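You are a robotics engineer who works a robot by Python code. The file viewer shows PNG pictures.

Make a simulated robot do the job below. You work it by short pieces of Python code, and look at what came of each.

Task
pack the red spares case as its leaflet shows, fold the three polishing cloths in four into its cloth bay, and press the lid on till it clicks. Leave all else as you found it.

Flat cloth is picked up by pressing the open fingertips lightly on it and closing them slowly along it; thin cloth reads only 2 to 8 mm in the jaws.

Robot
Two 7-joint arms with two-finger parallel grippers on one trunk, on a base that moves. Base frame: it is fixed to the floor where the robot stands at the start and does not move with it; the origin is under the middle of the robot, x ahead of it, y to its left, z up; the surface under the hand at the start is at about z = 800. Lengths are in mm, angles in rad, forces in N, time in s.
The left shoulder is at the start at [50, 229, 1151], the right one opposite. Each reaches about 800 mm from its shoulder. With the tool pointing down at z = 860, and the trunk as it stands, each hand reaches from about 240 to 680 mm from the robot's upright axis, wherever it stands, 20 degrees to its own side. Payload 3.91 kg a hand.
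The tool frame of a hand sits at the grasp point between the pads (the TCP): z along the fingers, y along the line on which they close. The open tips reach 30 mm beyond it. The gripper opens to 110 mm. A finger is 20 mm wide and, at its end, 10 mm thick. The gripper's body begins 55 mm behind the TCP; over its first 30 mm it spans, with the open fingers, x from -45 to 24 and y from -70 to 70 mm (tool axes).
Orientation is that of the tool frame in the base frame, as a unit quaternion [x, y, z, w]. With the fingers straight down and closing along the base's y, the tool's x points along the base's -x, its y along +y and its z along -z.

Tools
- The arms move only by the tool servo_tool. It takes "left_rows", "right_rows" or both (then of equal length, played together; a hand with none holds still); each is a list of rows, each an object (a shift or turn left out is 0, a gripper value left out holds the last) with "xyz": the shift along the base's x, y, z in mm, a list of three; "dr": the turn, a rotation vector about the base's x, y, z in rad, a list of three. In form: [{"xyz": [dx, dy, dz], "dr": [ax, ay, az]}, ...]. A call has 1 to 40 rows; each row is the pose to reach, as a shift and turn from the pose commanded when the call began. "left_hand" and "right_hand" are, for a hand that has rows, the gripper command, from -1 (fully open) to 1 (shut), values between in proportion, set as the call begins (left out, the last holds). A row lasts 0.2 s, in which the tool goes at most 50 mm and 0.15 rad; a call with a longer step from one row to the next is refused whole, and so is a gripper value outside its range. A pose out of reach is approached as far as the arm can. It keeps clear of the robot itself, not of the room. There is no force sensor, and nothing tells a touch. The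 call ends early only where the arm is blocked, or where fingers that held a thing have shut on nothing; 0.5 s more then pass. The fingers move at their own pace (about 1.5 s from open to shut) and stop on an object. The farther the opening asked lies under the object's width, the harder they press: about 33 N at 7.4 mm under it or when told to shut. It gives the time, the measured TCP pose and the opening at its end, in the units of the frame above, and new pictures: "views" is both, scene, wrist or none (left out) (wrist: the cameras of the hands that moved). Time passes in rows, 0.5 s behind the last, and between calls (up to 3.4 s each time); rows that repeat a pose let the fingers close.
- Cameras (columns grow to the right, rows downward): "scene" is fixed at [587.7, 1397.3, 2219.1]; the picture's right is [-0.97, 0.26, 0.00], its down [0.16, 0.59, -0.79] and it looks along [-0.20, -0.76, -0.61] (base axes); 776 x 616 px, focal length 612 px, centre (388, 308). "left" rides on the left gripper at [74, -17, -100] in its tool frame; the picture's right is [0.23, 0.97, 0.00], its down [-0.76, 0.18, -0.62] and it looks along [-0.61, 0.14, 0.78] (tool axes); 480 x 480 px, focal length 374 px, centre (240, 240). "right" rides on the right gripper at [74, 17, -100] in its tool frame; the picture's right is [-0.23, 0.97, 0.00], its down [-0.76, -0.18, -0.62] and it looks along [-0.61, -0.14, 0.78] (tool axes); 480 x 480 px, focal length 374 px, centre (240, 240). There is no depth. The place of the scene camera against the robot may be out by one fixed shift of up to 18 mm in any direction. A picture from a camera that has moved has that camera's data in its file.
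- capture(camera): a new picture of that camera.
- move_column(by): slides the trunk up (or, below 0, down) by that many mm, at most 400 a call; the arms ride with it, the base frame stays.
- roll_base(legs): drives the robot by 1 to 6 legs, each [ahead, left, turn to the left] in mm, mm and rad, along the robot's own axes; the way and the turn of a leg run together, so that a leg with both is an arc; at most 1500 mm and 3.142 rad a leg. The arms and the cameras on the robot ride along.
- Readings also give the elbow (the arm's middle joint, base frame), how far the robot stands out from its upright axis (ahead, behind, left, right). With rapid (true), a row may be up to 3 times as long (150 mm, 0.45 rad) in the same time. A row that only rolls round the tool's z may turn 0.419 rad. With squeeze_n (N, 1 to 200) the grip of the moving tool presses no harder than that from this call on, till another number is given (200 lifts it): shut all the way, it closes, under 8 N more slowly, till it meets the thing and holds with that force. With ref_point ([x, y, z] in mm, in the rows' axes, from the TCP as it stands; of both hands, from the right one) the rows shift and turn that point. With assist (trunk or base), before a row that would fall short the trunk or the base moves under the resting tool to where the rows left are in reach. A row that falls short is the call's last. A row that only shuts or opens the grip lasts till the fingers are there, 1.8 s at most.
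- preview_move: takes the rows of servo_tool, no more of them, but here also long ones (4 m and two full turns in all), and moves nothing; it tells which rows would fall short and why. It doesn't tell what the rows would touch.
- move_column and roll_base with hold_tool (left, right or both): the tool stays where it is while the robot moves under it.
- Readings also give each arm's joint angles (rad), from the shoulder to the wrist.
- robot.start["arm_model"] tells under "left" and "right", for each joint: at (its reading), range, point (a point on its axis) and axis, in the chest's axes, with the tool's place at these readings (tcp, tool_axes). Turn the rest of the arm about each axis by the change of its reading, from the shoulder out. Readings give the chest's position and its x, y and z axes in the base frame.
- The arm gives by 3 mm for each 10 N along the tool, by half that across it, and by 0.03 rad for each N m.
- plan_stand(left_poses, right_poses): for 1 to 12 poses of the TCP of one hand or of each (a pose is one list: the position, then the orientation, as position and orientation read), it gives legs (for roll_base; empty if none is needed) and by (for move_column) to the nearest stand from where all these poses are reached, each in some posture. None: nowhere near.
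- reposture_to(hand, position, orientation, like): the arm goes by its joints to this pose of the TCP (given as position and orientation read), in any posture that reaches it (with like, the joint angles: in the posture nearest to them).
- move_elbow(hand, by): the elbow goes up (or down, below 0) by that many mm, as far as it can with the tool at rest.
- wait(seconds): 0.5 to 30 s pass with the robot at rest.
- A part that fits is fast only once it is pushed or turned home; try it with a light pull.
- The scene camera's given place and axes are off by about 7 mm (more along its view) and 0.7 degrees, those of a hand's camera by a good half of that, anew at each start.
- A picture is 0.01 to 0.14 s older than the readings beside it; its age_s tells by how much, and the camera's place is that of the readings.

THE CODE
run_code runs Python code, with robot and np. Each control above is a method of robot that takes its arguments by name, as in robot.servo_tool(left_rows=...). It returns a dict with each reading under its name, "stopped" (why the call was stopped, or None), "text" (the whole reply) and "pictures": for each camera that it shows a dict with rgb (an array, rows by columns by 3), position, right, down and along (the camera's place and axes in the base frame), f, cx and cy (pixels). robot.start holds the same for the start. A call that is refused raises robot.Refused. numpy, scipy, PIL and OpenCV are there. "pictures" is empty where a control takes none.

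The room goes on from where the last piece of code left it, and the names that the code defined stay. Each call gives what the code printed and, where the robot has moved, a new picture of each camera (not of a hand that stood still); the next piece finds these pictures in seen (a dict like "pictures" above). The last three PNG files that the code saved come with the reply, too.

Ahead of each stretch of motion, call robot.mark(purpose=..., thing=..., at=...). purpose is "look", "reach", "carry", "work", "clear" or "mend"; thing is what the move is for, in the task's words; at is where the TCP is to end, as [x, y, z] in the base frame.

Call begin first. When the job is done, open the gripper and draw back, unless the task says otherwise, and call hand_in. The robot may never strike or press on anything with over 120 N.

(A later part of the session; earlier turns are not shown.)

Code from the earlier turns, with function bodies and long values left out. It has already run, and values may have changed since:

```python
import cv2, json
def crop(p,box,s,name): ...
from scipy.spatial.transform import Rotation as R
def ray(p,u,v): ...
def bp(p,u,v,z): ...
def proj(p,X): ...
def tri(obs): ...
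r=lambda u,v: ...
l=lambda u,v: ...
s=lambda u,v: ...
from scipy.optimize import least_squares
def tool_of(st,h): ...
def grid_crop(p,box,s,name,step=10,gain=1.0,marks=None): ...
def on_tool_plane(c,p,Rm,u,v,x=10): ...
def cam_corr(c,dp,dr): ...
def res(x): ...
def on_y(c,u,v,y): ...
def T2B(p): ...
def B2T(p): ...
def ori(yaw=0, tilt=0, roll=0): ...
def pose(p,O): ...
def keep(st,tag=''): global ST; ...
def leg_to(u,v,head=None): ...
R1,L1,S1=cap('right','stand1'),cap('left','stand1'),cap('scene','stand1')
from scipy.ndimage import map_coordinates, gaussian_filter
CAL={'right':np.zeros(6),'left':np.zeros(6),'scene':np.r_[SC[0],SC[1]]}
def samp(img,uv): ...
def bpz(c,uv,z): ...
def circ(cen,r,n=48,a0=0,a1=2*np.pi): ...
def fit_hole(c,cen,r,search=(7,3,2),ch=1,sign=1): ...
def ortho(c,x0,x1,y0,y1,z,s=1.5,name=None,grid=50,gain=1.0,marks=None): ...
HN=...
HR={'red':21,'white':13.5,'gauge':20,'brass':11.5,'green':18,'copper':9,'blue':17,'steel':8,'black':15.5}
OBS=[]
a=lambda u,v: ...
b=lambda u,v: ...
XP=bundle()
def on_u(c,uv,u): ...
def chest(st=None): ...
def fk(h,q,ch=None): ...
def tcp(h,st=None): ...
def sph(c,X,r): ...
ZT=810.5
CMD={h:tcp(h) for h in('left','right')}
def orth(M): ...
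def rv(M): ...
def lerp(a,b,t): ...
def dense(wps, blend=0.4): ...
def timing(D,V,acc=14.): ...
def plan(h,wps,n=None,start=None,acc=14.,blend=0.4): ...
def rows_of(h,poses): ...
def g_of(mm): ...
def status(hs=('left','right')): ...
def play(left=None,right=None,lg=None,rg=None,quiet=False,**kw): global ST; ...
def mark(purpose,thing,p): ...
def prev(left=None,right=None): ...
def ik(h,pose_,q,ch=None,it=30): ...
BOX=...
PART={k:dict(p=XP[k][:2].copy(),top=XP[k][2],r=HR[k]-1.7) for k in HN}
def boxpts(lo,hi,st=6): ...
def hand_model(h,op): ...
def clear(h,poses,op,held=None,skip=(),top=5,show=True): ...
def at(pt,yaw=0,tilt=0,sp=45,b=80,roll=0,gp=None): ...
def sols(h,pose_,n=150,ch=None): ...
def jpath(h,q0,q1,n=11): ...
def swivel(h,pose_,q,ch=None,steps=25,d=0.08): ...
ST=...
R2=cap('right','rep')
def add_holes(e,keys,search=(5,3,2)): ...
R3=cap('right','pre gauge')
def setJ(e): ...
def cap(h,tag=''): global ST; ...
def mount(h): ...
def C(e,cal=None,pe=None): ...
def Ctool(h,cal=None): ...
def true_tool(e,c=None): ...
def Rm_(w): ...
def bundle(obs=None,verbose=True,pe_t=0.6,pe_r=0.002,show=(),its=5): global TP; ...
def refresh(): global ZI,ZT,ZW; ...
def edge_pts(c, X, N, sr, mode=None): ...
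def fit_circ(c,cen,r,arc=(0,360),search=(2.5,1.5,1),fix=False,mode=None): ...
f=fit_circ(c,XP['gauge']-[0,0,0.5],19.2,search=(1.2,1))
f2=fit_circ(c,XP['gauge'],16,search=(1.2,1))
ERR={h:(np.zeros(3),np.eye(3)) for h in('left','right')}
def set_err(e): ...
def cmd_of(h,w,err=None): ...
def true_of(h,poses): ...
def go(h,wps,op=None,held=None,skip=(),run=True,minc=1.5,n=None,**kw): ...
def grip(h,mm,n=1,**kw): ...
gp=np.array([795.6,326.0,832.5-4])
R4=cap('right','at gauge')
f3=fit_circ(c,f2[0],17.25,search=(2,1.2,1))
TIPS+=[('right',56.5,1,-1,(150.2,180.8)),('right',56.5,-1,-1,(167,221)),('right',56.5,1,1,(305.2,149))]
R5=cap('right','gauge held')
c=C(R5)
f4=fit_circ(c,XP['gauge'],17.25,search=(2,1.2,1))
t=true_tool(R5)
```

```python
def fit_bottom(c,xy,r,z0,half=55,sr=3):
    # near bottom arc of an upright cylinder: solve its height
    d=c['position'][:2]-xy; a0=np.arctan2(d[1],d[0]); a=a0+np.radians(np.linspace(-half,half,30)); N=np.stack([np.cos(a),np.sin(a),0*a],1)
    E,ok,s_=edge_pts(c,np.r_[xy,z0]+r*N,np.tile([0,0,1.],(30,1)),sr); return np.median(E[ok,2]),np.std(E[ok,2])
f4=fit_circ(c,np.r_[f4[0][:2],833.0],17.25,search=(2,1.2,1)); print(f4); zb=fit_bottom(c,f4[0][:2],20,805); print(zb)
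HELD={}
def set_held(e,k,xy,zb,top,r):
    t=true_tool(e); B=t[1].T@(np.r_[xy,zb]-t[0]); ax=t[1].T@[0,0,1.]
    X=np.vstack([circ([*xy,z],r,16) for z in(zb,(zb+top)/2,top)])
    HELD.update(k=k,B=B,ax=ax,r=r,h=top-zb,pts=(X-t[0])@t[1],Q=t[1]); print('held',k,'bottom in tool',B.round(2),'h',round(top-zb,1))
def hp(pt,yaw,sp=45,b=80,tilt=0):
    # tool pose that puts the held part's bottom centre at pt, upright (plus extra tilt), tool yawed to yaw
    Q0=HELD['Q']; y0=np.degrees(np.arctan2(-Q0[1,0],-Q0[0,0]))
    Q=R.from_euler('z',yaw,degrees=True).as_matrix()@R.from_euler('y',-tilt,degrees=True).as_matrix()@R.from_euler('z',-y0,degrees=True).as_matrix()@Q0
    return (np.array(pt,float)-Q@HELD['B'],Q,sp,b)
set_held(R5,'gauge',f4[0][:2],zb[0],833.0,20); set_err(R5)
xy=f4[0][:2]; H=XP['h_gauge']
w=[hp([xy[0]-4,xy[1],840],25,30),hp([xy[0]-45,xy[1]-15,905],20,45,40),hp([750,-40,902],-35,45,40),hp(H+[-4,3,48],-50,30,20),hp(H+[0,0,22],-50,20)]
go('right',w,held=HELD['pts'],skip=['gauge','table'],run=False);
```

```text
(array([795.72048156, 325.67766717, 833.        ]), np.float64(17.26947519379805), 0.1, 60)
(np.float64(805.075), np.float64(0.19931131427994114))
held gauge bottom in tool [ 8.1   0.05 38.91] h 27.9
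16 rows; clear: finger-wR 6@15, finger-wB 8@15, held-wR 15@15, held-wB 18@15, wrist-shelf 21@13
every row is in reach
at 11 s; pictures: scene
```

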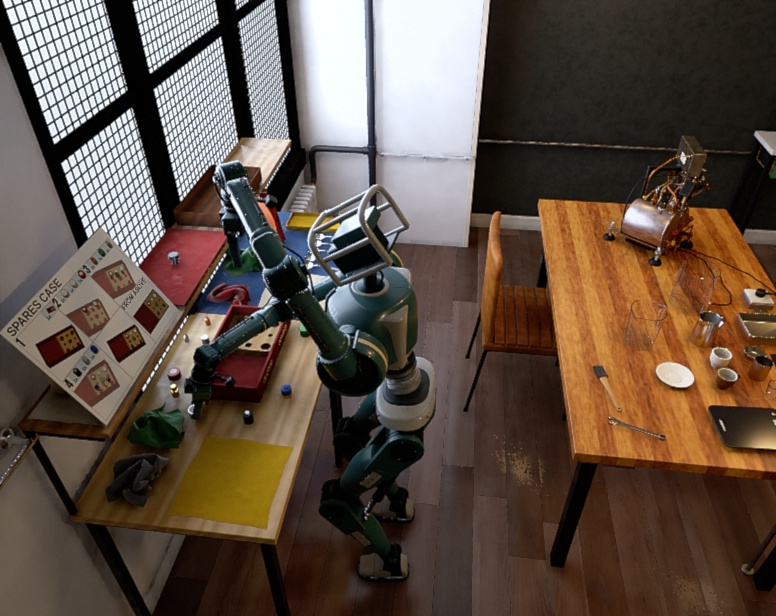

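```python
def jerr(h,q):
    p,Q,Pj,Ax=fk(h,q); return np.vstack([np.cross(Ax,p-Pj).T,Ax.T])@CAL[h][6:]
def conv(h,wps):
    q=np.array(ST[h+'_joint angles']); e0=jerr(h,q); out=[]; dp,dR=ERR[h]
    for w in wps:
        q,_=ik(h,w,q); d=jerr(h,q)-e0; er=(dp+d[:3],Rm_(d[3:])@dR); out.append(cmd_of(h,w,er))
    return out,er
def go(h,wps,op=None,held=None,skip=(),run=True,minc=1.5,n=None,**kw):
    cw,er=conv(h,wps); pa=plan(h,cw,n=n)
    tr=plan(h,wps,n=len(pa),start=true_of(h,[CMD[h]])[0])
    m=clear(h,tr,ST[h+'_opening'] if op is None else op,held,skip)
    if not run: prev(**{h:pa}); return pa
    assert m>minc,'too tight'
    a={h:pa}
    if op is not None: a[h[0]+'g']=op
    play(**a,**kw); ERR[h]=er
mark('carry','the gauge',hp(H+[0,0,-8],-50)[0])
go('right',w,held=HELD['pts'],skip=['gauge','table'])
R6=cap('right','gauge over hole'); c=C(R6)
def held_marks(e):
    c=C(e); t=true_tool(e); B=t[0]+t[1]@HELD['B']; ax=t[1]@HELD['ax']
    return [proj(c,circ(B,HELD['r'])),proj(c,circ(B+ax*HELD['h'],HELD['r']))],B,ax
mk,B,ax=held_marks(R6); print(B-H,ax)
grid_crop(c,(0,0,480,330),3,'a.png',20,gain=1.4,marks=mk+[proj(c,circ(XP['h_'+k],HR[k])) for k in HN]+[proj(c,XP['caseBRt'])])
```

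```text
16 rows; clear: finger-wR 6@15, finger-wB 8@15, held-wR 15@15, held-wB 18@15, wrist-shelf 21@13
right t 15.0 at [ 778.5 -100.   895.4] err [ 0.1 -0.7 -0.1] [0.1 0.2 0.2] open 38.5 elbow [ 495. -223. 1029.] q [ 1.    0.73 -0.97  1.57  0.79 -1.73  1.49]
[-0.38267042 -0.50513881 21.5745465 ] [ 0.00267112 -0.00714274  0.99997092]
at 15 s; pictures: scene, right, a.png
```

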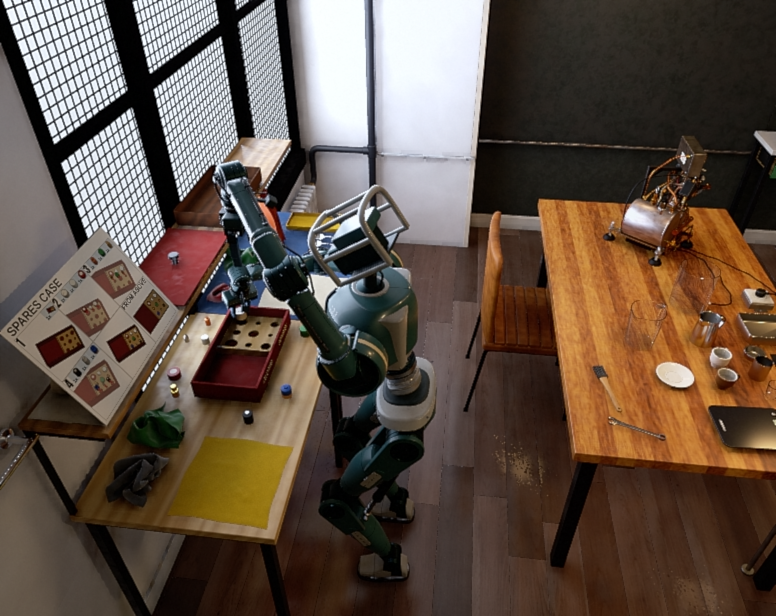

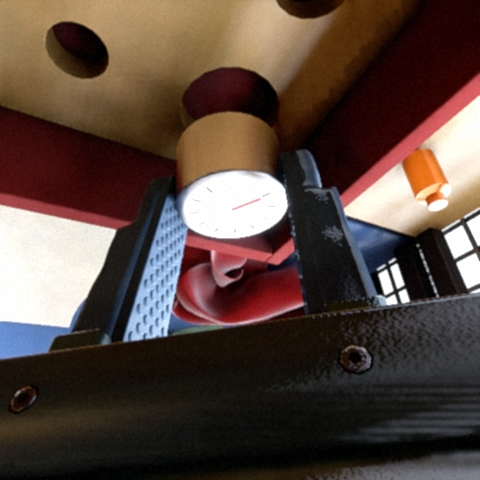

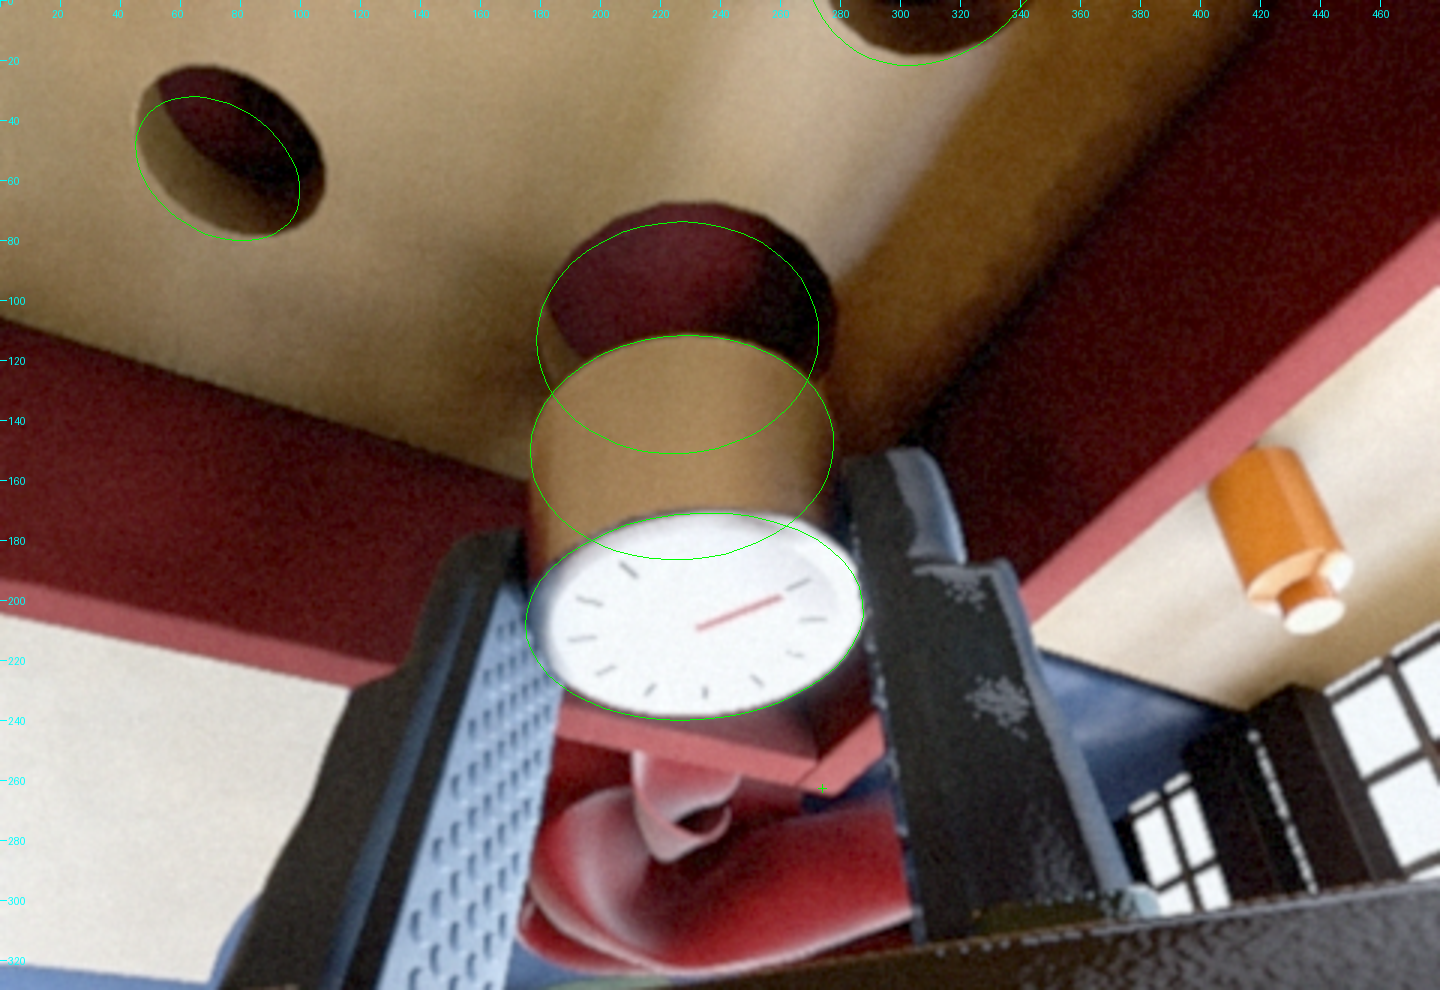

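```python
def occl(e,held=True,extra=()):
    m=np.zeros((480,480),np.uint8); ct=Ctool(e['name']); o=e['open']/2
    def fill(uv): cv2.fillConvexPoly(m,cv2.convexHull(np.round(uv-.5).astype(np.int32)),1)
    for sg in(1,-1):
        fill(proj(ct,boxpts([-10,o,-3],[10,o+11,27],50)*[1,sg,1])); fill(proj(ct,boxpts([-10,o,-55],[10,o+16,-1],50)*[1,sg,1]))
    fill(np.array([[0,355],[480,290],[480,480],[0,480.]]) if e['name']=='right' else np.array([[0,292],[480,358],[480,480],[0,480.]]))
    if held and HELD: fill(proj(ct,HELD['pts']))
    c=C(e)
    for k,q in PART.items():
        if q.get('done'):
            X=np.vstack([circ([*q['p'],z],q['r']+1.5,16) for z in(ZI,q['top'])])
            if ((X-c['position'])@c['along']).min()>10: fill(proj(c,X))
    for b_ in('wF','div'):
        X=boxpts(*[np.array(a,float) for a in BOX[b_]],10); X=X[(X-c['position'])@c['along']>15]
        if len(X)>3: fill(np.clip(proj(c,X),-3000,3000))
    return cv2.dilate(m,np.ones((7,7),np.uint8))
def fit_rim(e,cen,r,m,search=(4,2,1.2),fix=False):
    c=C(e); cen=np.array(cen,float)
    if (cen-c['position'])@c['along']<40: return None
    for sr in search:
        a=np.linspace(0,2*np.pi,96,endpoint=False); N=np.stack([np.cos(a),np.sin(a),0*a],1); X=cen+r*N
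        E,ok,s_=edge_pts(c,X,N,sr,mode=[.3,.6,.3])
        for dd in(-sr,0,sr):
            uv=np.clip(proj(c,X+dd*N),0,479).astype(int); ok&=m[uv[:,1],uv[:,0]]==0
        if ok.sum()<22: return None
        E=E[ok][:,:2]; part=ok.mean(); wr=3 if (fix or part<0.45) else 0.02
        f=least_squares(lambda q:np.r_[np.linalg.norm(E-q[:2],axis=1)-q[2],[wr*(q[2]-r)/3]*9],[*cen[:2],r],loss='cauchy',f_scale=0.25)
        cen[:2]=f.x[:2]; r=f.x[2]
    return cen,r,float(np.median(np.abs(f.fun[:-9]))),float(part)
HT={'red':22.5,'white':14.5,'gauge':21.2,'brass':12.5,'green':19.5,'copper':10.5,'blue':18.3,'steel':9.3,'black':16.7}
def see_holes(e,held=True,add=True):
    m=occl(e,held); out={}
    for k in HN:
        if PART[k].get('done'): continue
        f=fit_rim(e,XP['h_'+k],HT[k],m)
        if f is None or f[2]>0.25: continue
        print(' hole',k,(f[0]-XP['h_'+k]).round(1),'r',round(f[1],2),'res',round(f[2],2),'seen',round(f[3],2)); out[k]=f
        if add: OBS.append((e,'h_'+k,proj(C(e),f[0]),0.35 if f[3]>0.8 else 0.6 if f[3]>0.45 else 1.2))
    return out
o=see_holes(R6); OBS.append((R6,'caseBRt',np.array([834/3,796/3]),1.0))
bundle(verbose=False,show=['h_gauge','h_copper','caseBRt']); refresh(); print(R6['pe'].round(3))
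o=see_holes(R6,add=False); mk,B,ax=held_marks(R6); print(B-XP['h_gauge'],ax); c=C(R6)
grid_crop(c,(20,0,360,160),4,'a.png',20,gain=1.4,marks=mk+[proj(c,circ(XP['h_'+k],HT[k])) for k in HN])
```

```text
hole white [0.2 2.5 0. ] r 14.51 res 0.06 seen 0.26
 hole gauge [0.6 2.4 0. ] r 20.75 res 0.13 seen 0.59
 hole copper [1.1 2.8 0. ] r 10.21 res 0.07 seen 1.0
chi2 84.8 183 tip [ 9.5  0.9 26.7]
h_gauge [782.8 -99.6 829.9] 0.4
h_copper [721.9 -99.2 829.9] 0.1
caseBRt [ 828.5 -142.8  871.1] 2.4
[-0.072 -0.594 -0.013 -0.     0.001 -0.   ]
 hole gauge [-0.1 -0.   0. ] r 20.77 res 0.14 seen 0.59
 hole copper [0.  0.1 0. ] r 10.26 res 0.07 seen 1.0
[-1.69795143 -1.96849529 23.31502828] [ 0.00433993 -0.00767891  0.9999611 ]
at 15 s; pictures: a.png
```

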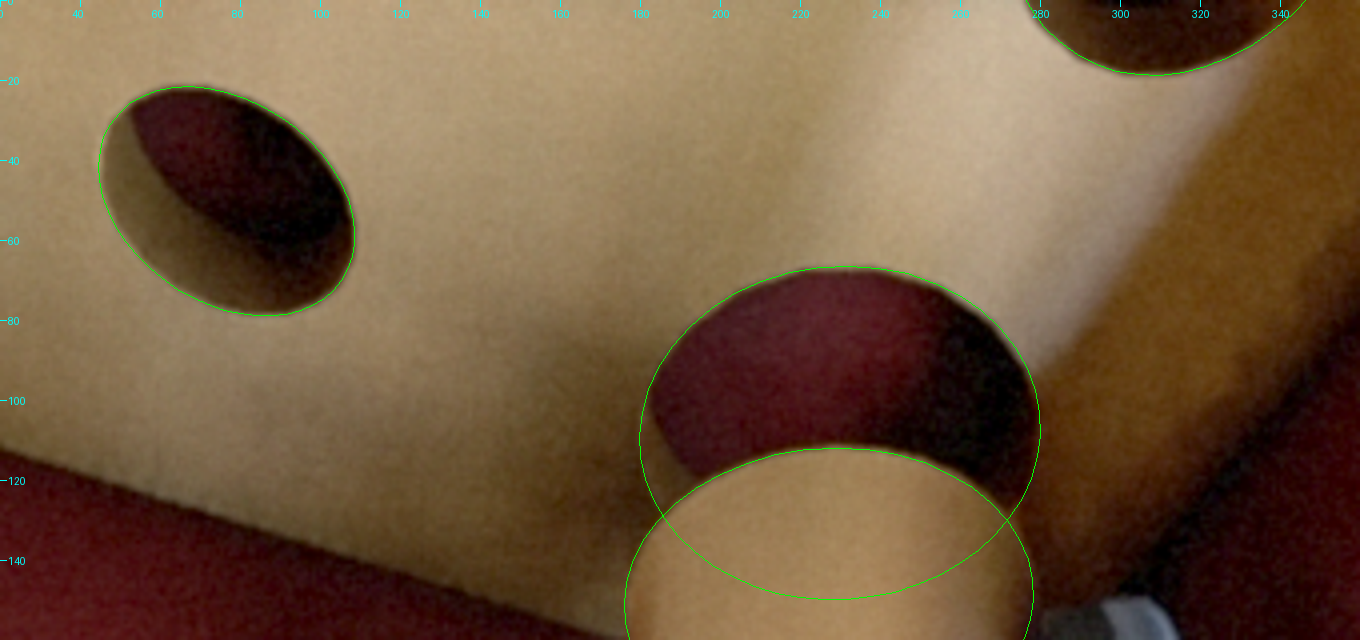

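```python
def rescale(c,f,r): return c['position']+(f[0]-c['position'])*r/f[1]
R5['pe']=R4['pe'].copy()
for e in(R3,R4,R5): 
    c=C(e); f=fit_circ(c,XP['gauge'],17.25,search=(1.5,1)); print(f,rescale(c,f,17.27))
T_=rescale(c,f,17.27); zb=fit_bottom(c,T_[:2],20,T_[2]-28); print(zb)
set_held(R5,'gauge',T_[:2],zb[0],T_[2],20)
mk,B,ax=held_marks(R6); H=XP['h_gauge']; print(B-H,ax)
set_err(R6)
go('right',[hp(H+[0,0,3.5],-50,12)],held=HELD['pts'],skip=['gauge','table'])
R7=cap('right','gauge at hole'); R7['pe']=R6['pe'].copy()
o=see_holes(R7,add=False); mk,B,ax=held_marks(R7); print(B-H,ax); c=C(R7)
grid_crop(c,(150,70,310,200),8,'a.png',20,gain=1.5,marks=mk[:1]+[proj(c,circ(XP['h_'+k],HT[k]-.2)) for k in HN])
grid_crop(c,(150,70,310,200),8,'b.png',20,gain=1.5)
```

```text
(array([795.74959957, 326.40600451, 831.79949871]), np.float64(17.27050859861107), 0.11, 60) [795.7459432  326.40494803 831.80394751]
(array([795.52703327, 326.27153953, 831.79949871]), np.float64(17.098260874574475), 0.09, 60) [796.56514926 326.53499546 830.9997194 ]
(array([795.71149444, 326.01665243, 831.79949871]), np.float64(17.13438689441904), 0.1, 60) [796.53154423 326.22076299 831.16927379]
(np.float64(803.1692737931098), np.float64(0.19493588689616723))
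held gauge bottom in tool [ 7.68 -0.06 40.52] h 28.0
[-1.17656427 -2.75562867 21.9359069 ] [ 0.00505906 -0.00676936  0.99996429]
2 rows; clear: held-insert 4@1, finger-wR 6@0, finger-wB 8@1, held-wR 14@0, finger-insert 15@1
right t 15.8 at [779.5 -95.8 876.4] err [ 0.   0.5 -0.6] [ 0.1 -0.1  0.3] open 38.5 elbow [ 493. -219. 1021.] q [ 0.96  0.72 -0.98  1.56  0.76 -1.69  1.52]
 hole white [-0.3 -0.2  0. ] r 14.37 res 0.06 seen 0.55
 hole copper [-0.1  0.   0. ] r 10.27 res 0.06 seen 1.0
[0.13755757 0.8888187  3.26234088] [-0.00543947  0.0006992   0.99998496]
at 16 s; pictures: scene, right, a.png, b.png
```

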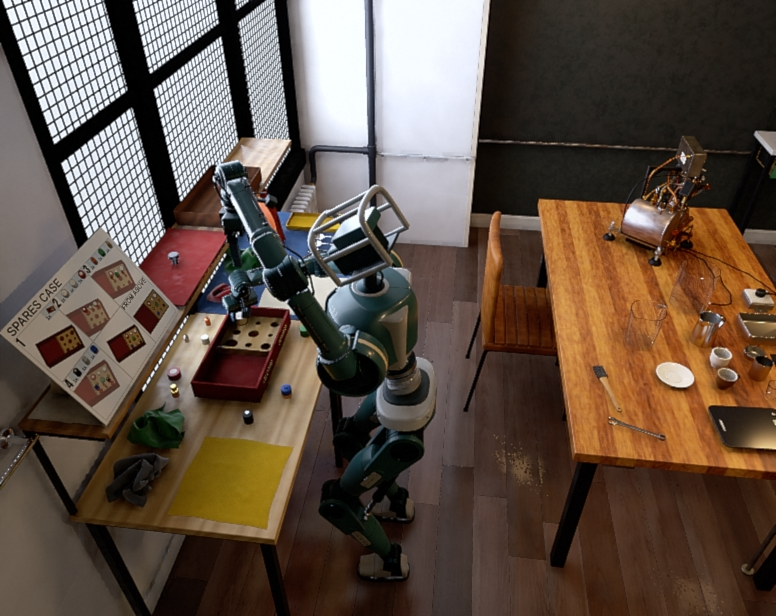

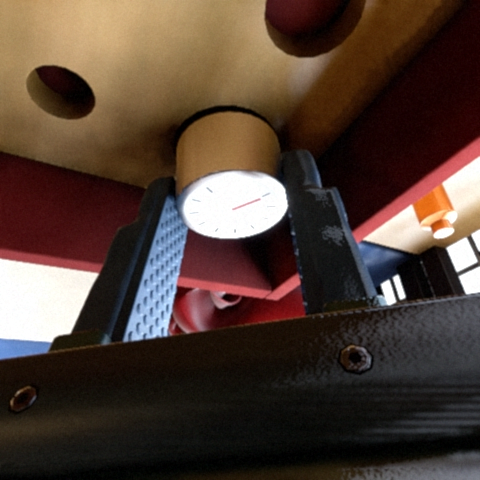

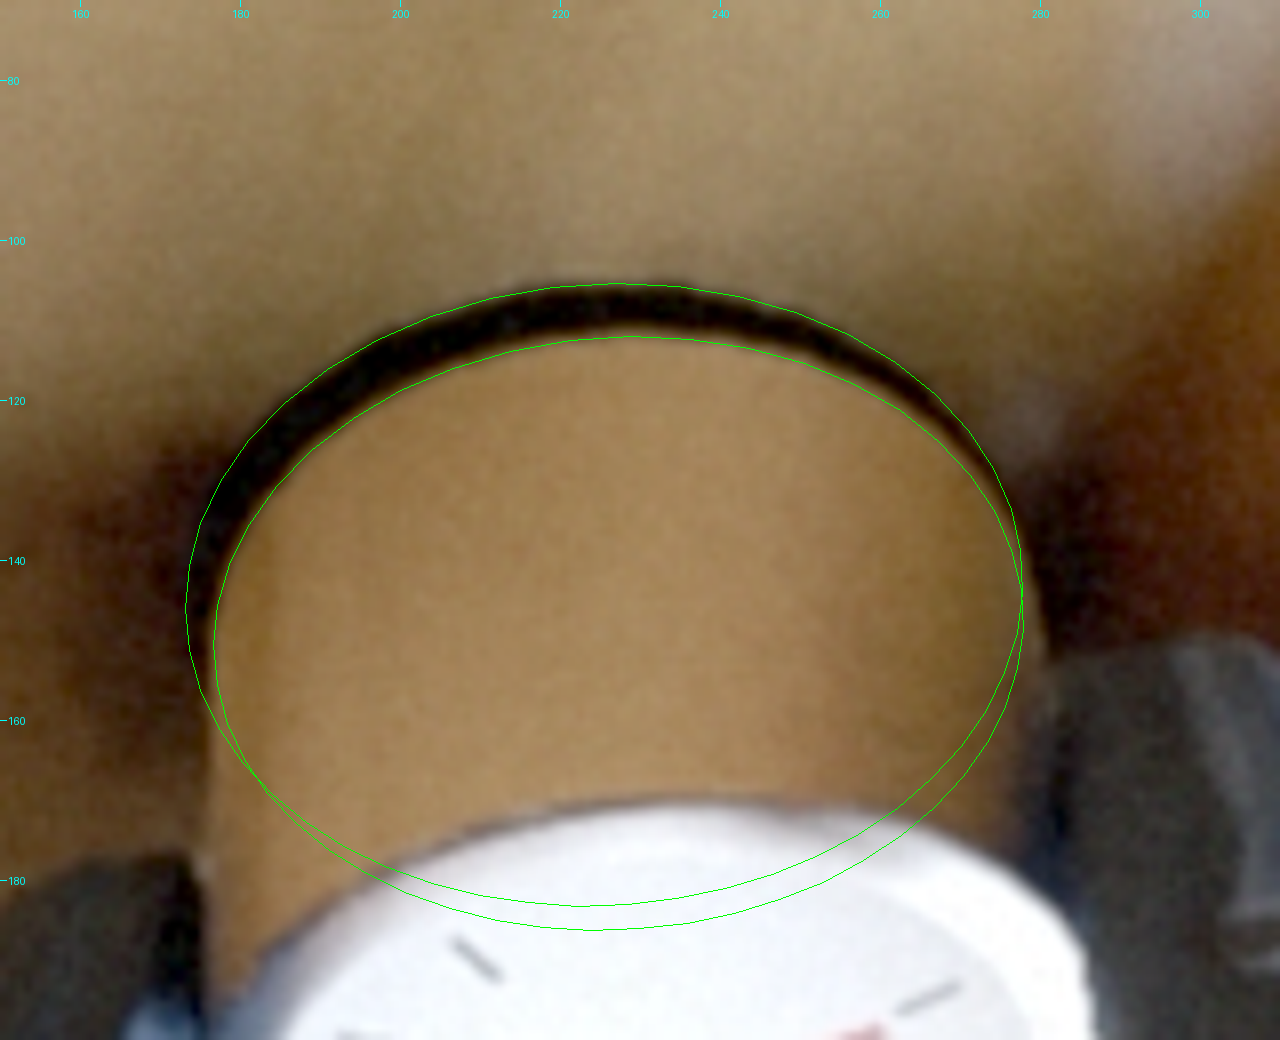

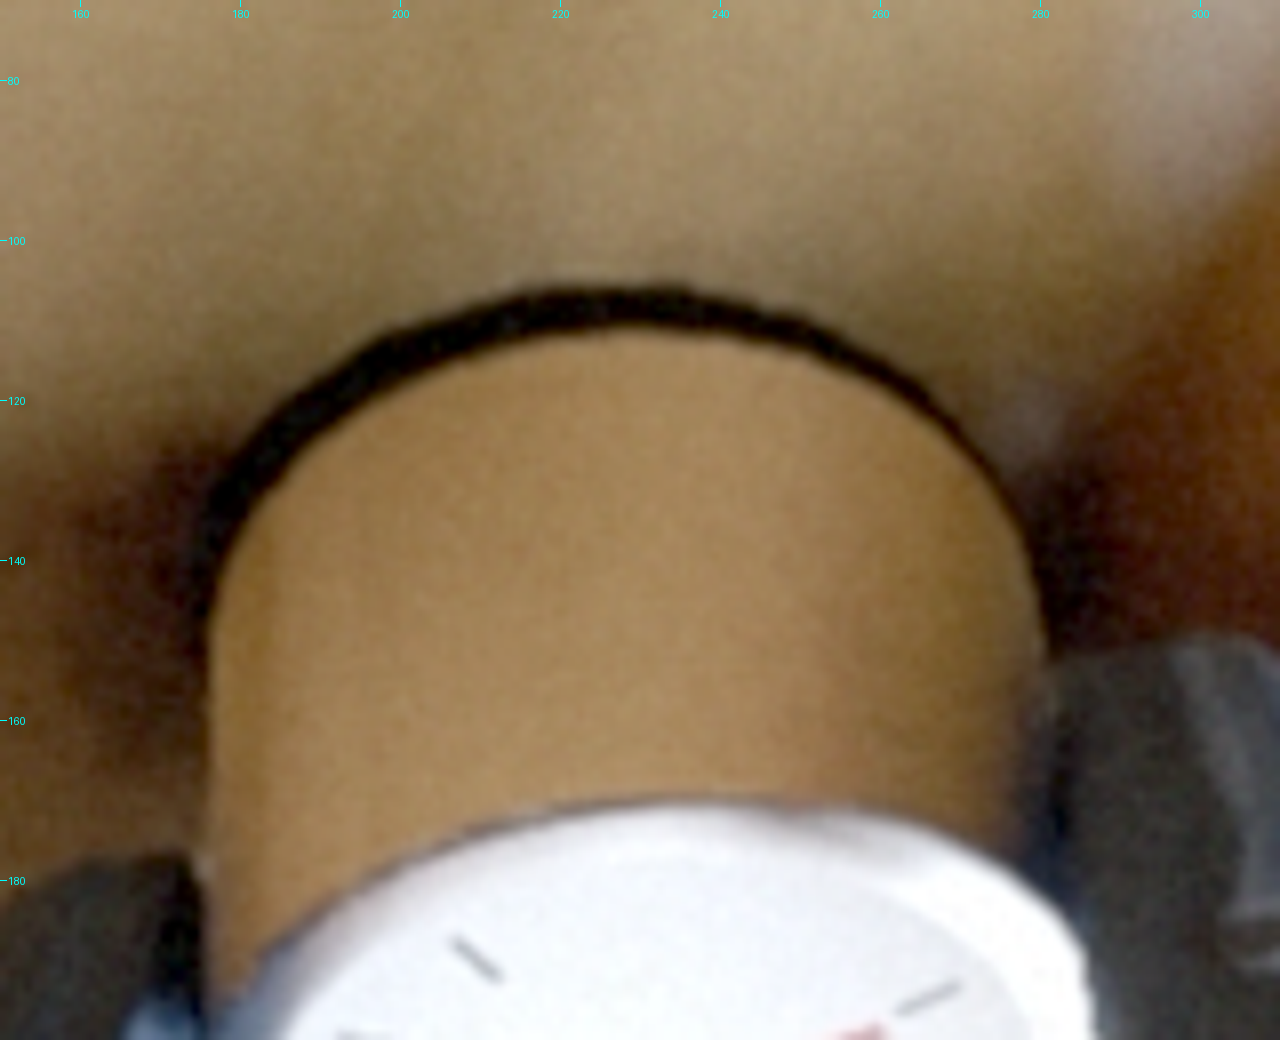

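```python
def shift(h,ds,sp=6,**kw):
    p,Q=CMD[h][:2]; return play(**{h:[(p+np.array(d,float),Q) for d in ds]},**kw)
shift('right',[[-0.3,-0.8,-1.2],[-0.3,-0.8,-3.5],[-0.3,-0.8,-7],[-0.3,-0.8,-10.3]])
R8=cap('right','gauge in'); R8['pe']=R6['pe'].copy()
o=see_holes(R8,add=False); mk,B,ax=held_marks(R8); print(B-H,ax); c=C(R8)
grid_crop(c,(140,90,330,260),6,'a.png',20,gain=1.5,marks=mk)
```

```text
right t 16.9 at [779.9 -96.8 866.4] err [ 0.7  0.3 -0.3] [ 0.1 -0.1  0.3] open 38.5 elbow [ 492. -218. 1017.] q [ 0.95  0.71 -0.99  1.54  0.74 -1.67  1.51]
 hole white [-0.6 -0.   0. ] r 14.34 res 0.06 seen 0.64
 hole copper [-0.2  0.3  0. ] r 10.24 res 0.06 seen 1.0
[ 0.13818374  0.18730129 -7.07150585] [-0.00423983  0.0010347   0.99999048]
at 17 s; pictures: scene, right, a.png
```

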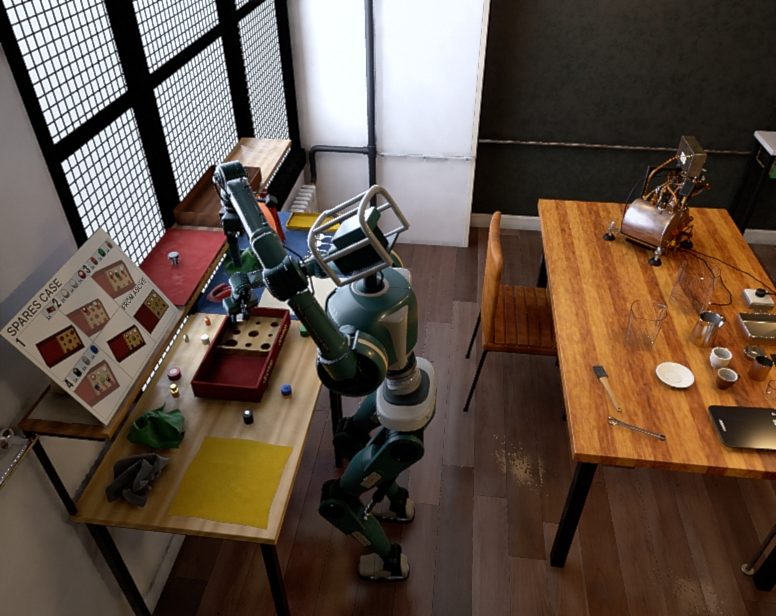

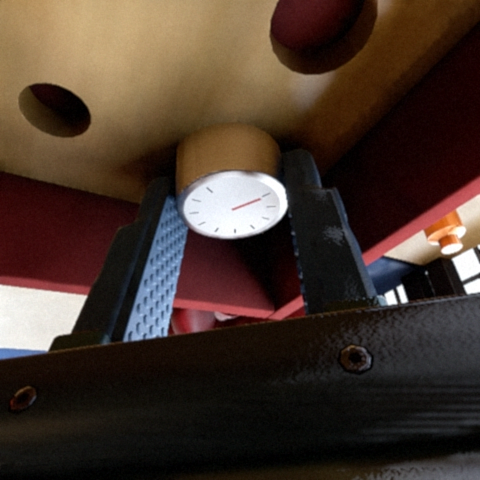

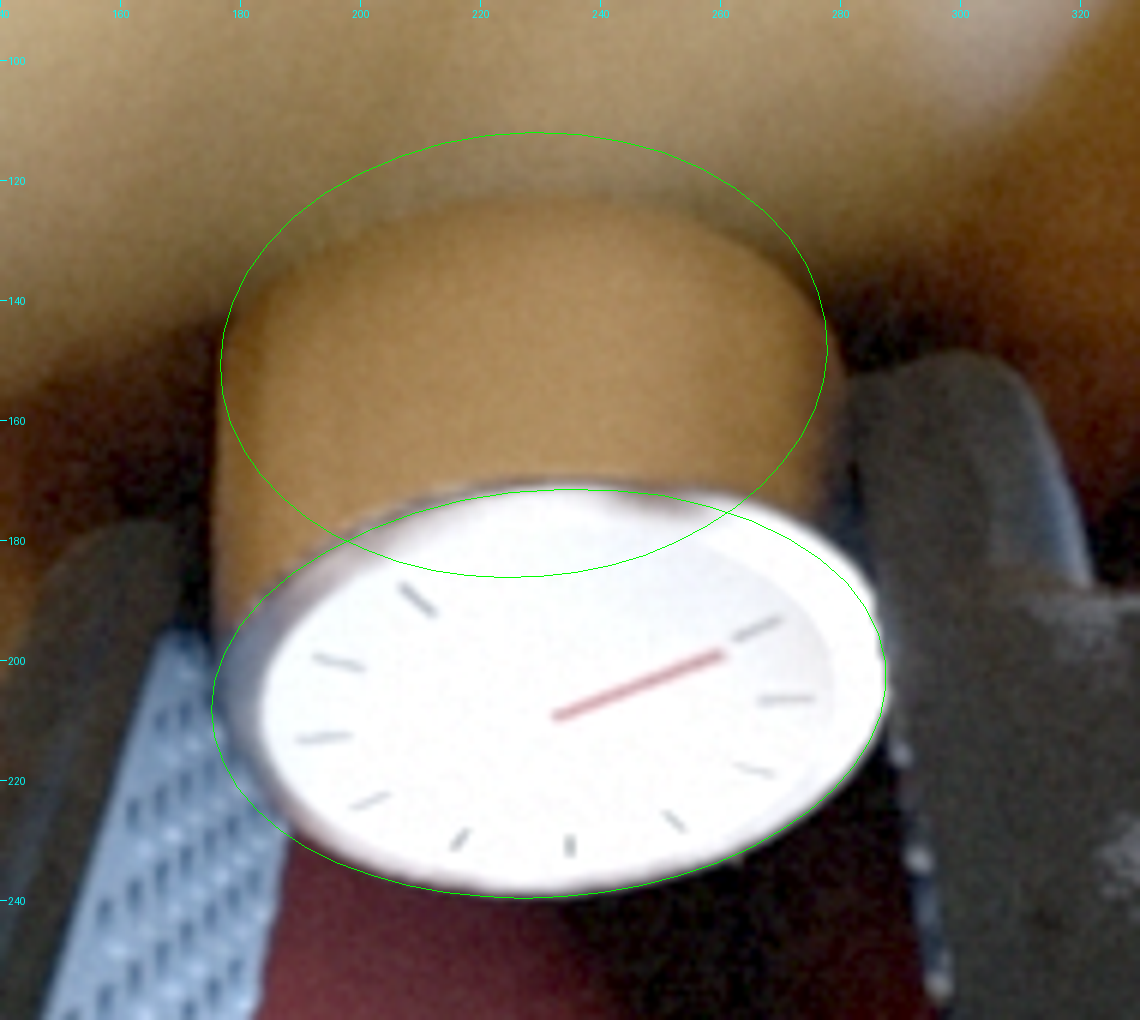

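```python
mark('clear','the gauge',CMD['right'][0])
grip('right',45)
R9=cap('right','gauge released'); R9['pe']=R6['pe'].copy(); c=C(R9)
for e in(R7,R8): see_holes(e)
grid_crop(c,(140,0,400,260),5,'a.png',20,gain=1.5,marks=mk+[proj(c,circ(XP['h_white']-[0,0,d],14.5)) for d in(8,10)])
bundle(verbose=False,show=['h_gauge','h_white','white']); refresh()
```

```text
right t 17.5 at [780.1 -96.6 866.5] err [ 0.9  0.5 -0.2] [ 0.  -0.1 -0.2] open 44.6 elbow [ 492. -217. 1017.] q [ 0.95  0.71 -0.99  1.54  0.74 -1.68  1.52]
 hole white [-0.3 -0.2  0. ] r 14.37 res 0.06 seen 0.55
 hole copper [-0.1  0.   0. ] r 10.27 res 0.06 seen 1.0
 hole white [-0.6 -0.   0. ] r 14.34 res 0.06 seen 0.64
 hole copper [-0.2  0.3  0. ] r 10.24 res 0.06 seen 1.0
chi2 85.7 191 tip [ 9.5  0.9 26.9]
h_gauge [783.  -99.6 829.4] 0.4
h_white [783.3 -40.5 829.4] 0.7
white [885.4  -2.8 831.7] 0.3
at 18 s; pictures: scene, right, a.png
```

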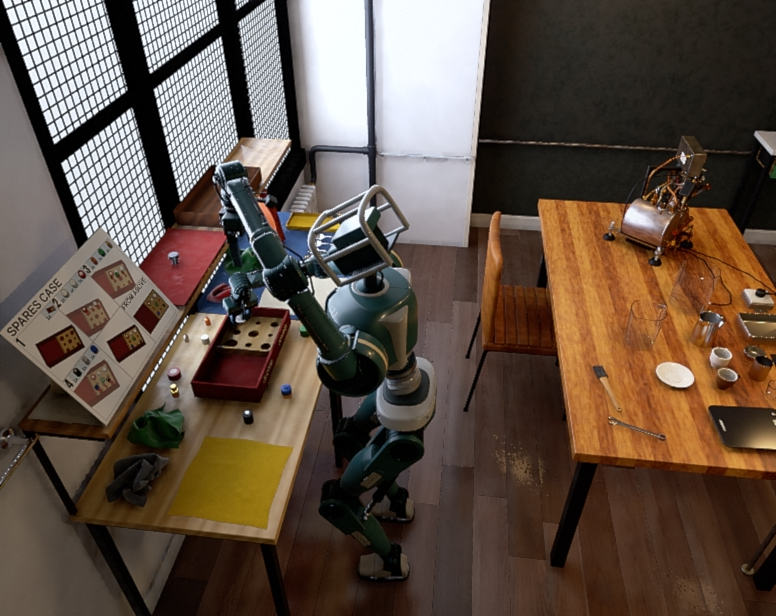

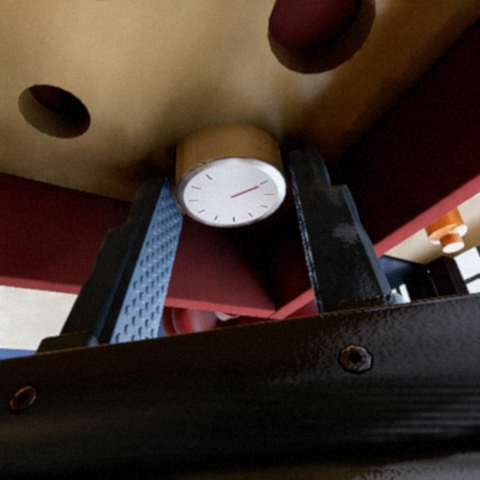

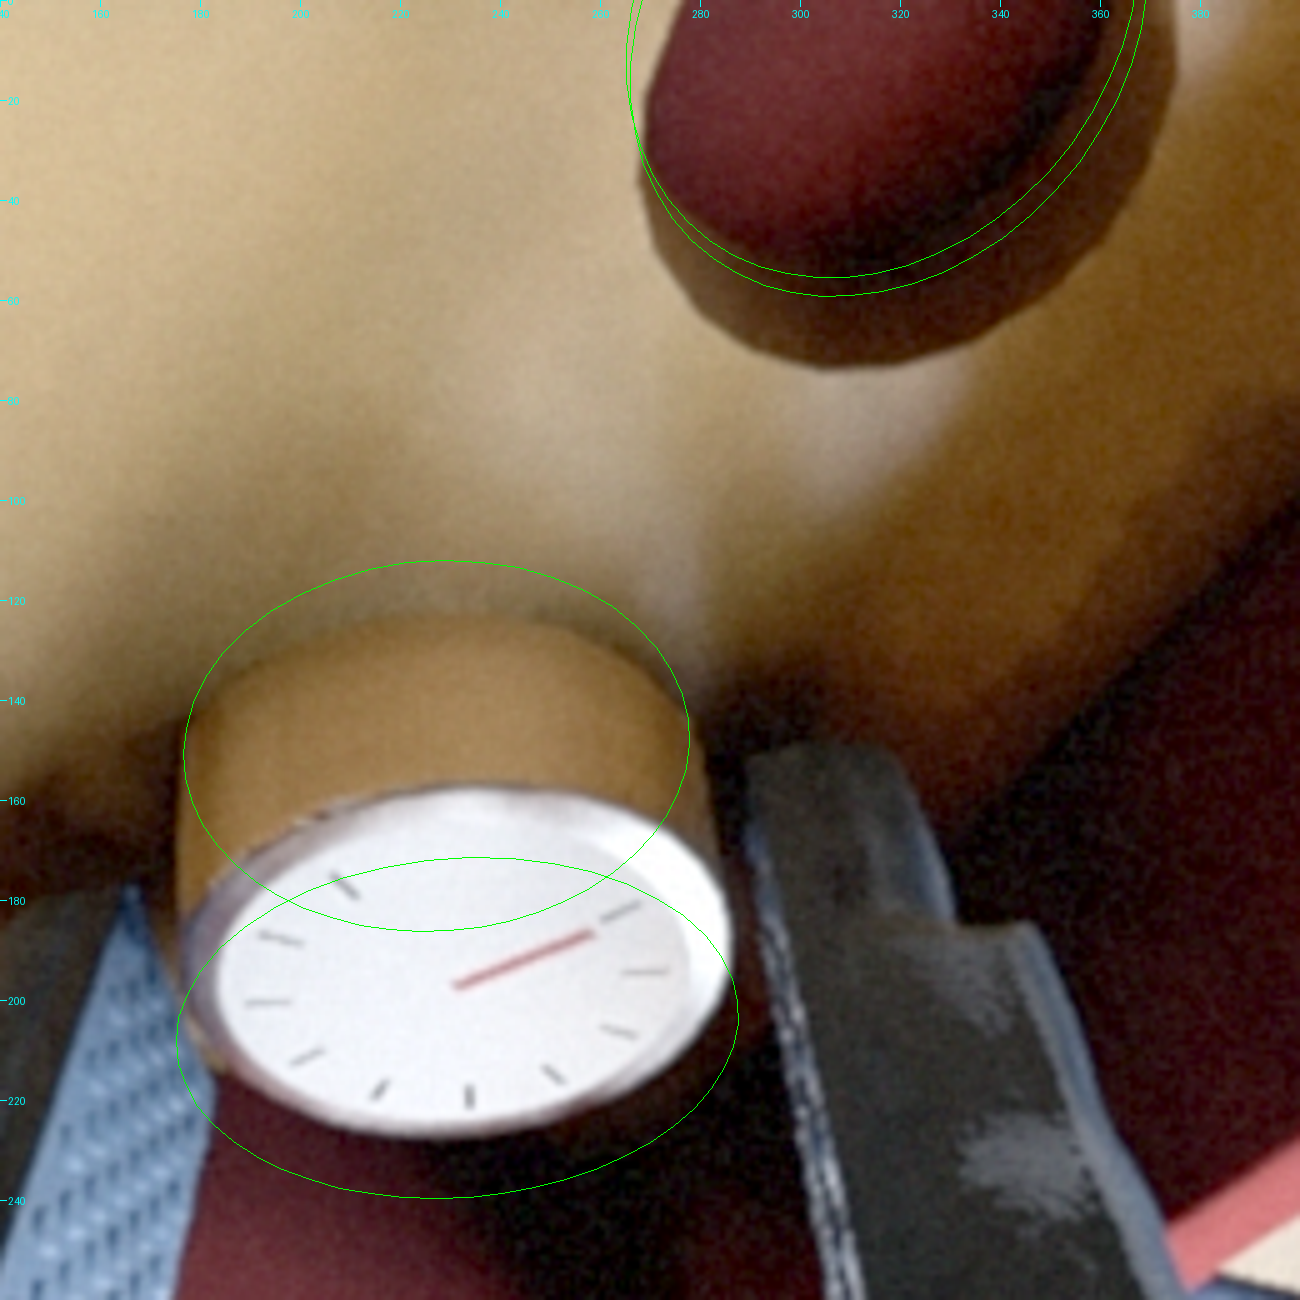

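```python
def done(k,h): PART[k].update(done=True,p=XP['h_'+k][:2].copy(),top=ZI-12.3+h); HELD.clear()
done('gauge',28.5)
for k in HN: PART[k]['r']=HT[k]-1.2
def here(h):
    p,Q=true_of(h,[CMD[h]])[0]; return p,Q
def up(h,d,sp=30,b=15):
    p,Q=here(h); return (p+np.array(d,float),Q,sp,b)
set_err(R9)
W_=XP['white']
w=[up('right',[-2,2,32],25,12),at([800,-60,903],-25,26,45,30),at(W_+[-8,0,55],0,24,35)]
pa=go('right',w,op=45,run=False)
mark('reach','the white spare',W_)
go('right',w,op=45)
Ra=cap('right','pre white'); c=C(Ra)
grid_crop(c,(120,20,360,260),5,'a.png',20,gain=1.0,marks=[proj(c,circ(W_,13.3)),proj(c,circ([*W_[:2],ZT],13.3))])
```

```text
11 rows; clear: finger-gauge 4@0, finger-wB 6@0, finger-wR 6@0, wrist-shelf 17@8, finger-insert 17@0
every row is in reach
11 rows; clear: finger-gauge 4@0, finger-wB 6@0, finger-wR 6@0, wrist-shelf 17@8, finger-insert 17@0
right t 20.3 at [872.   -5.9 905.7] err [0.9 0.2 0.4] [-0.2 -0.1  0. ] open 44.6 elbow [ 542. -166. 1045.] q [ 1.14  0.52 -1.06  1.27  0.87 -1.37  0.64]
at 20 s; pictures: scene, right, a.png
```

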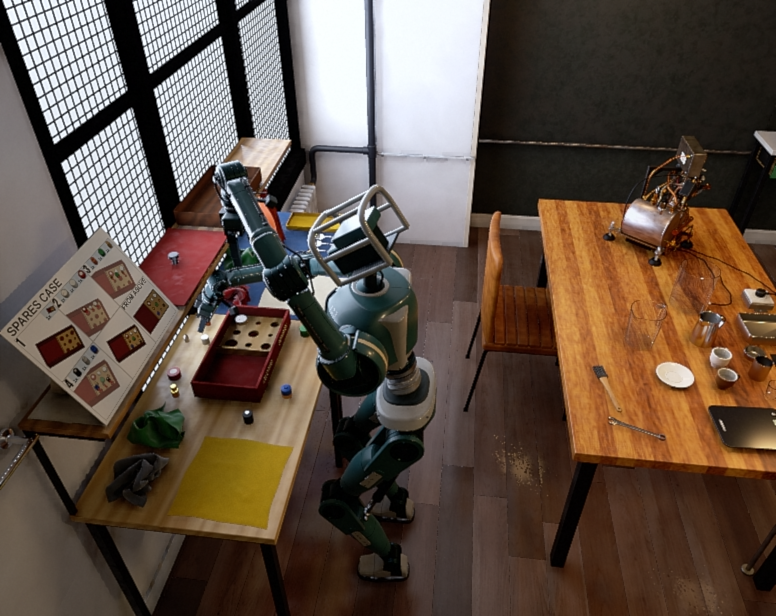

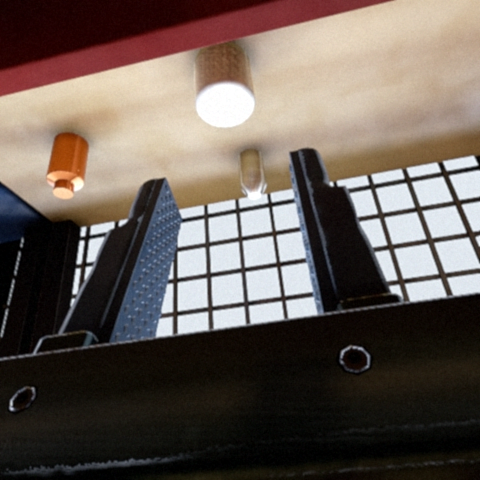

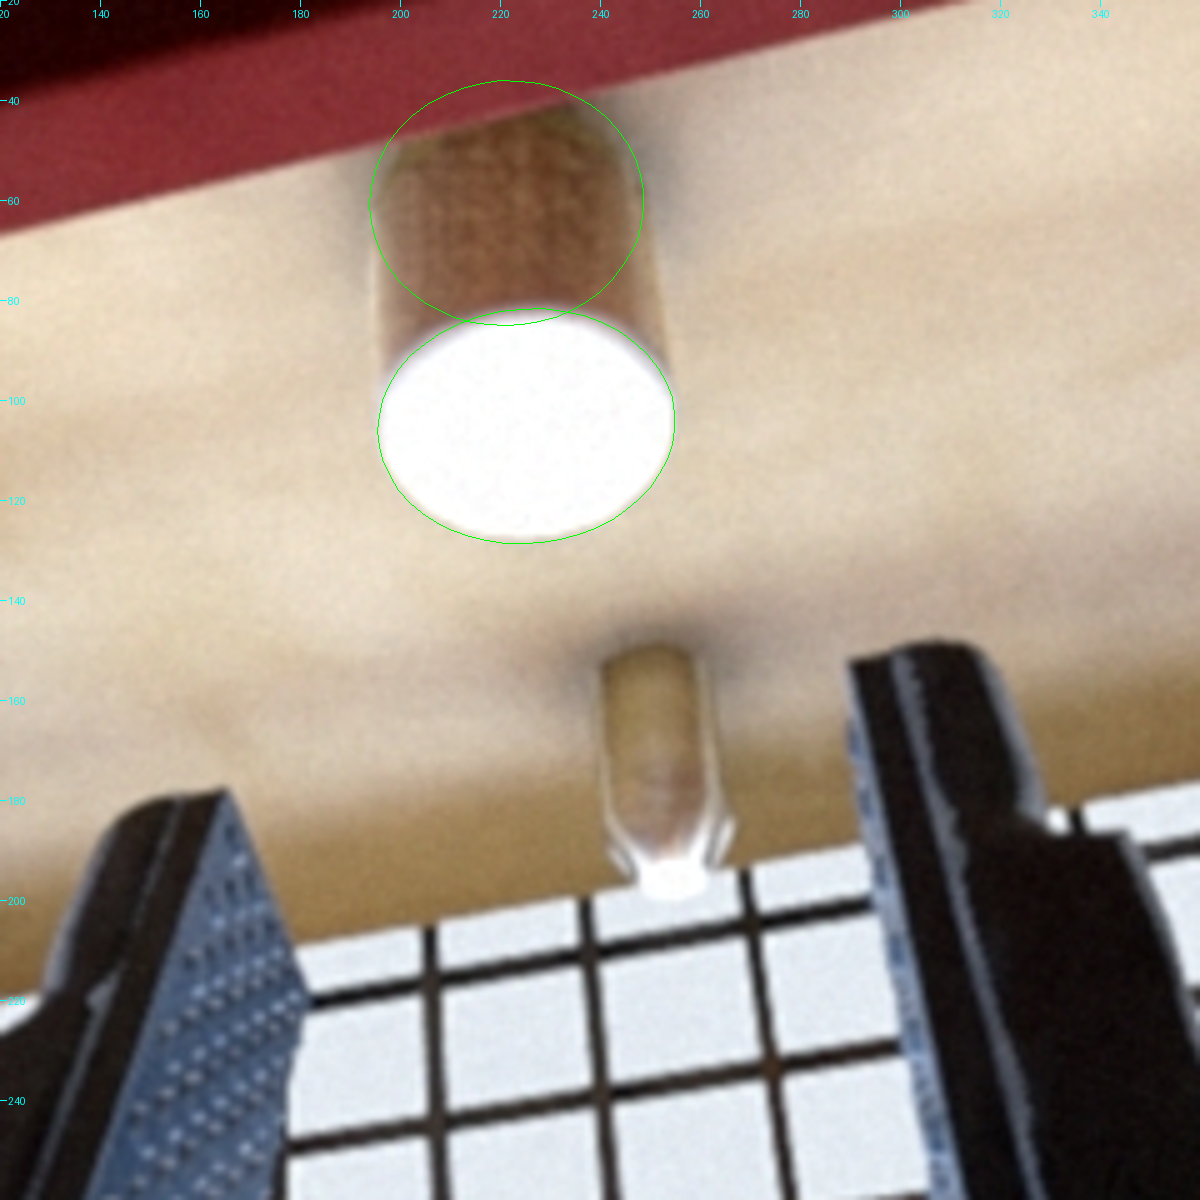

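```python
f=fit_circ(c,W_,13.3,search=(1.5,1),mode=[-.3,-.3,-.4]); print(f); OBS.append((Ra,'white',proj(c,f[0]),0.4))
OBS.append((Ra,'steel',np.array([254.2,196]),0.8)); OBS.append((Ra,'copper',np.array([63.3,193.3]),0.8))
set_err(Ra); gp=f[0]+[0,0,-2.5]
go('right',[at(gp+[-1,0,25],0,17,30),at(gp,0,14,15)],op=42,skip=['white'])
Rb=cap('right','at white'); c=C(Rb); f=fit_circ(c,f[0],13.3,search=(2,1),mode=[-.3,-.3,-.4]); print(f); OBS.append((Rb,'white',proj(c,f[0]),0.4))
t=true_tool(Rb); print('in tool',t[1].T@(f[0]-t[0]))
grid_crop(c,(140,80,340,280),5,'a.png',20,gain=1.0,marks=[proj(c,circ(f[0],f[1])),proj(c,circ([*f[0][:2],ZT],13.3))])
```

```text
(array([884.99008438,  -2.73458745, 831.7461968 ]), np.float64(13.027463677170493), 0.09, 60)
4 rows; clear: finger-table 16@3, wrist-shelf 26@0, body-wB 27@3, finger-wB 35@3, neck-wB 44@3
right t 21.8 at [881.1  -5.9 847.1] err [-0.1  0.5 -0.5] [-0.2  0.   0. ] open 41.8 elbow [ 558. -125. 1042.] q [ 1.16  0.38 -1.11  0.92  0.97 -1.35  0.49]
(array([885.81308276,  -2.94414144, 831.7461968 ]), np.float64(12.86406515477667), 0.11, 60)
in tool [-2.58428534 -0.20785544 13.99950528]
at 22 s; pictures: scene, right, a.png
```

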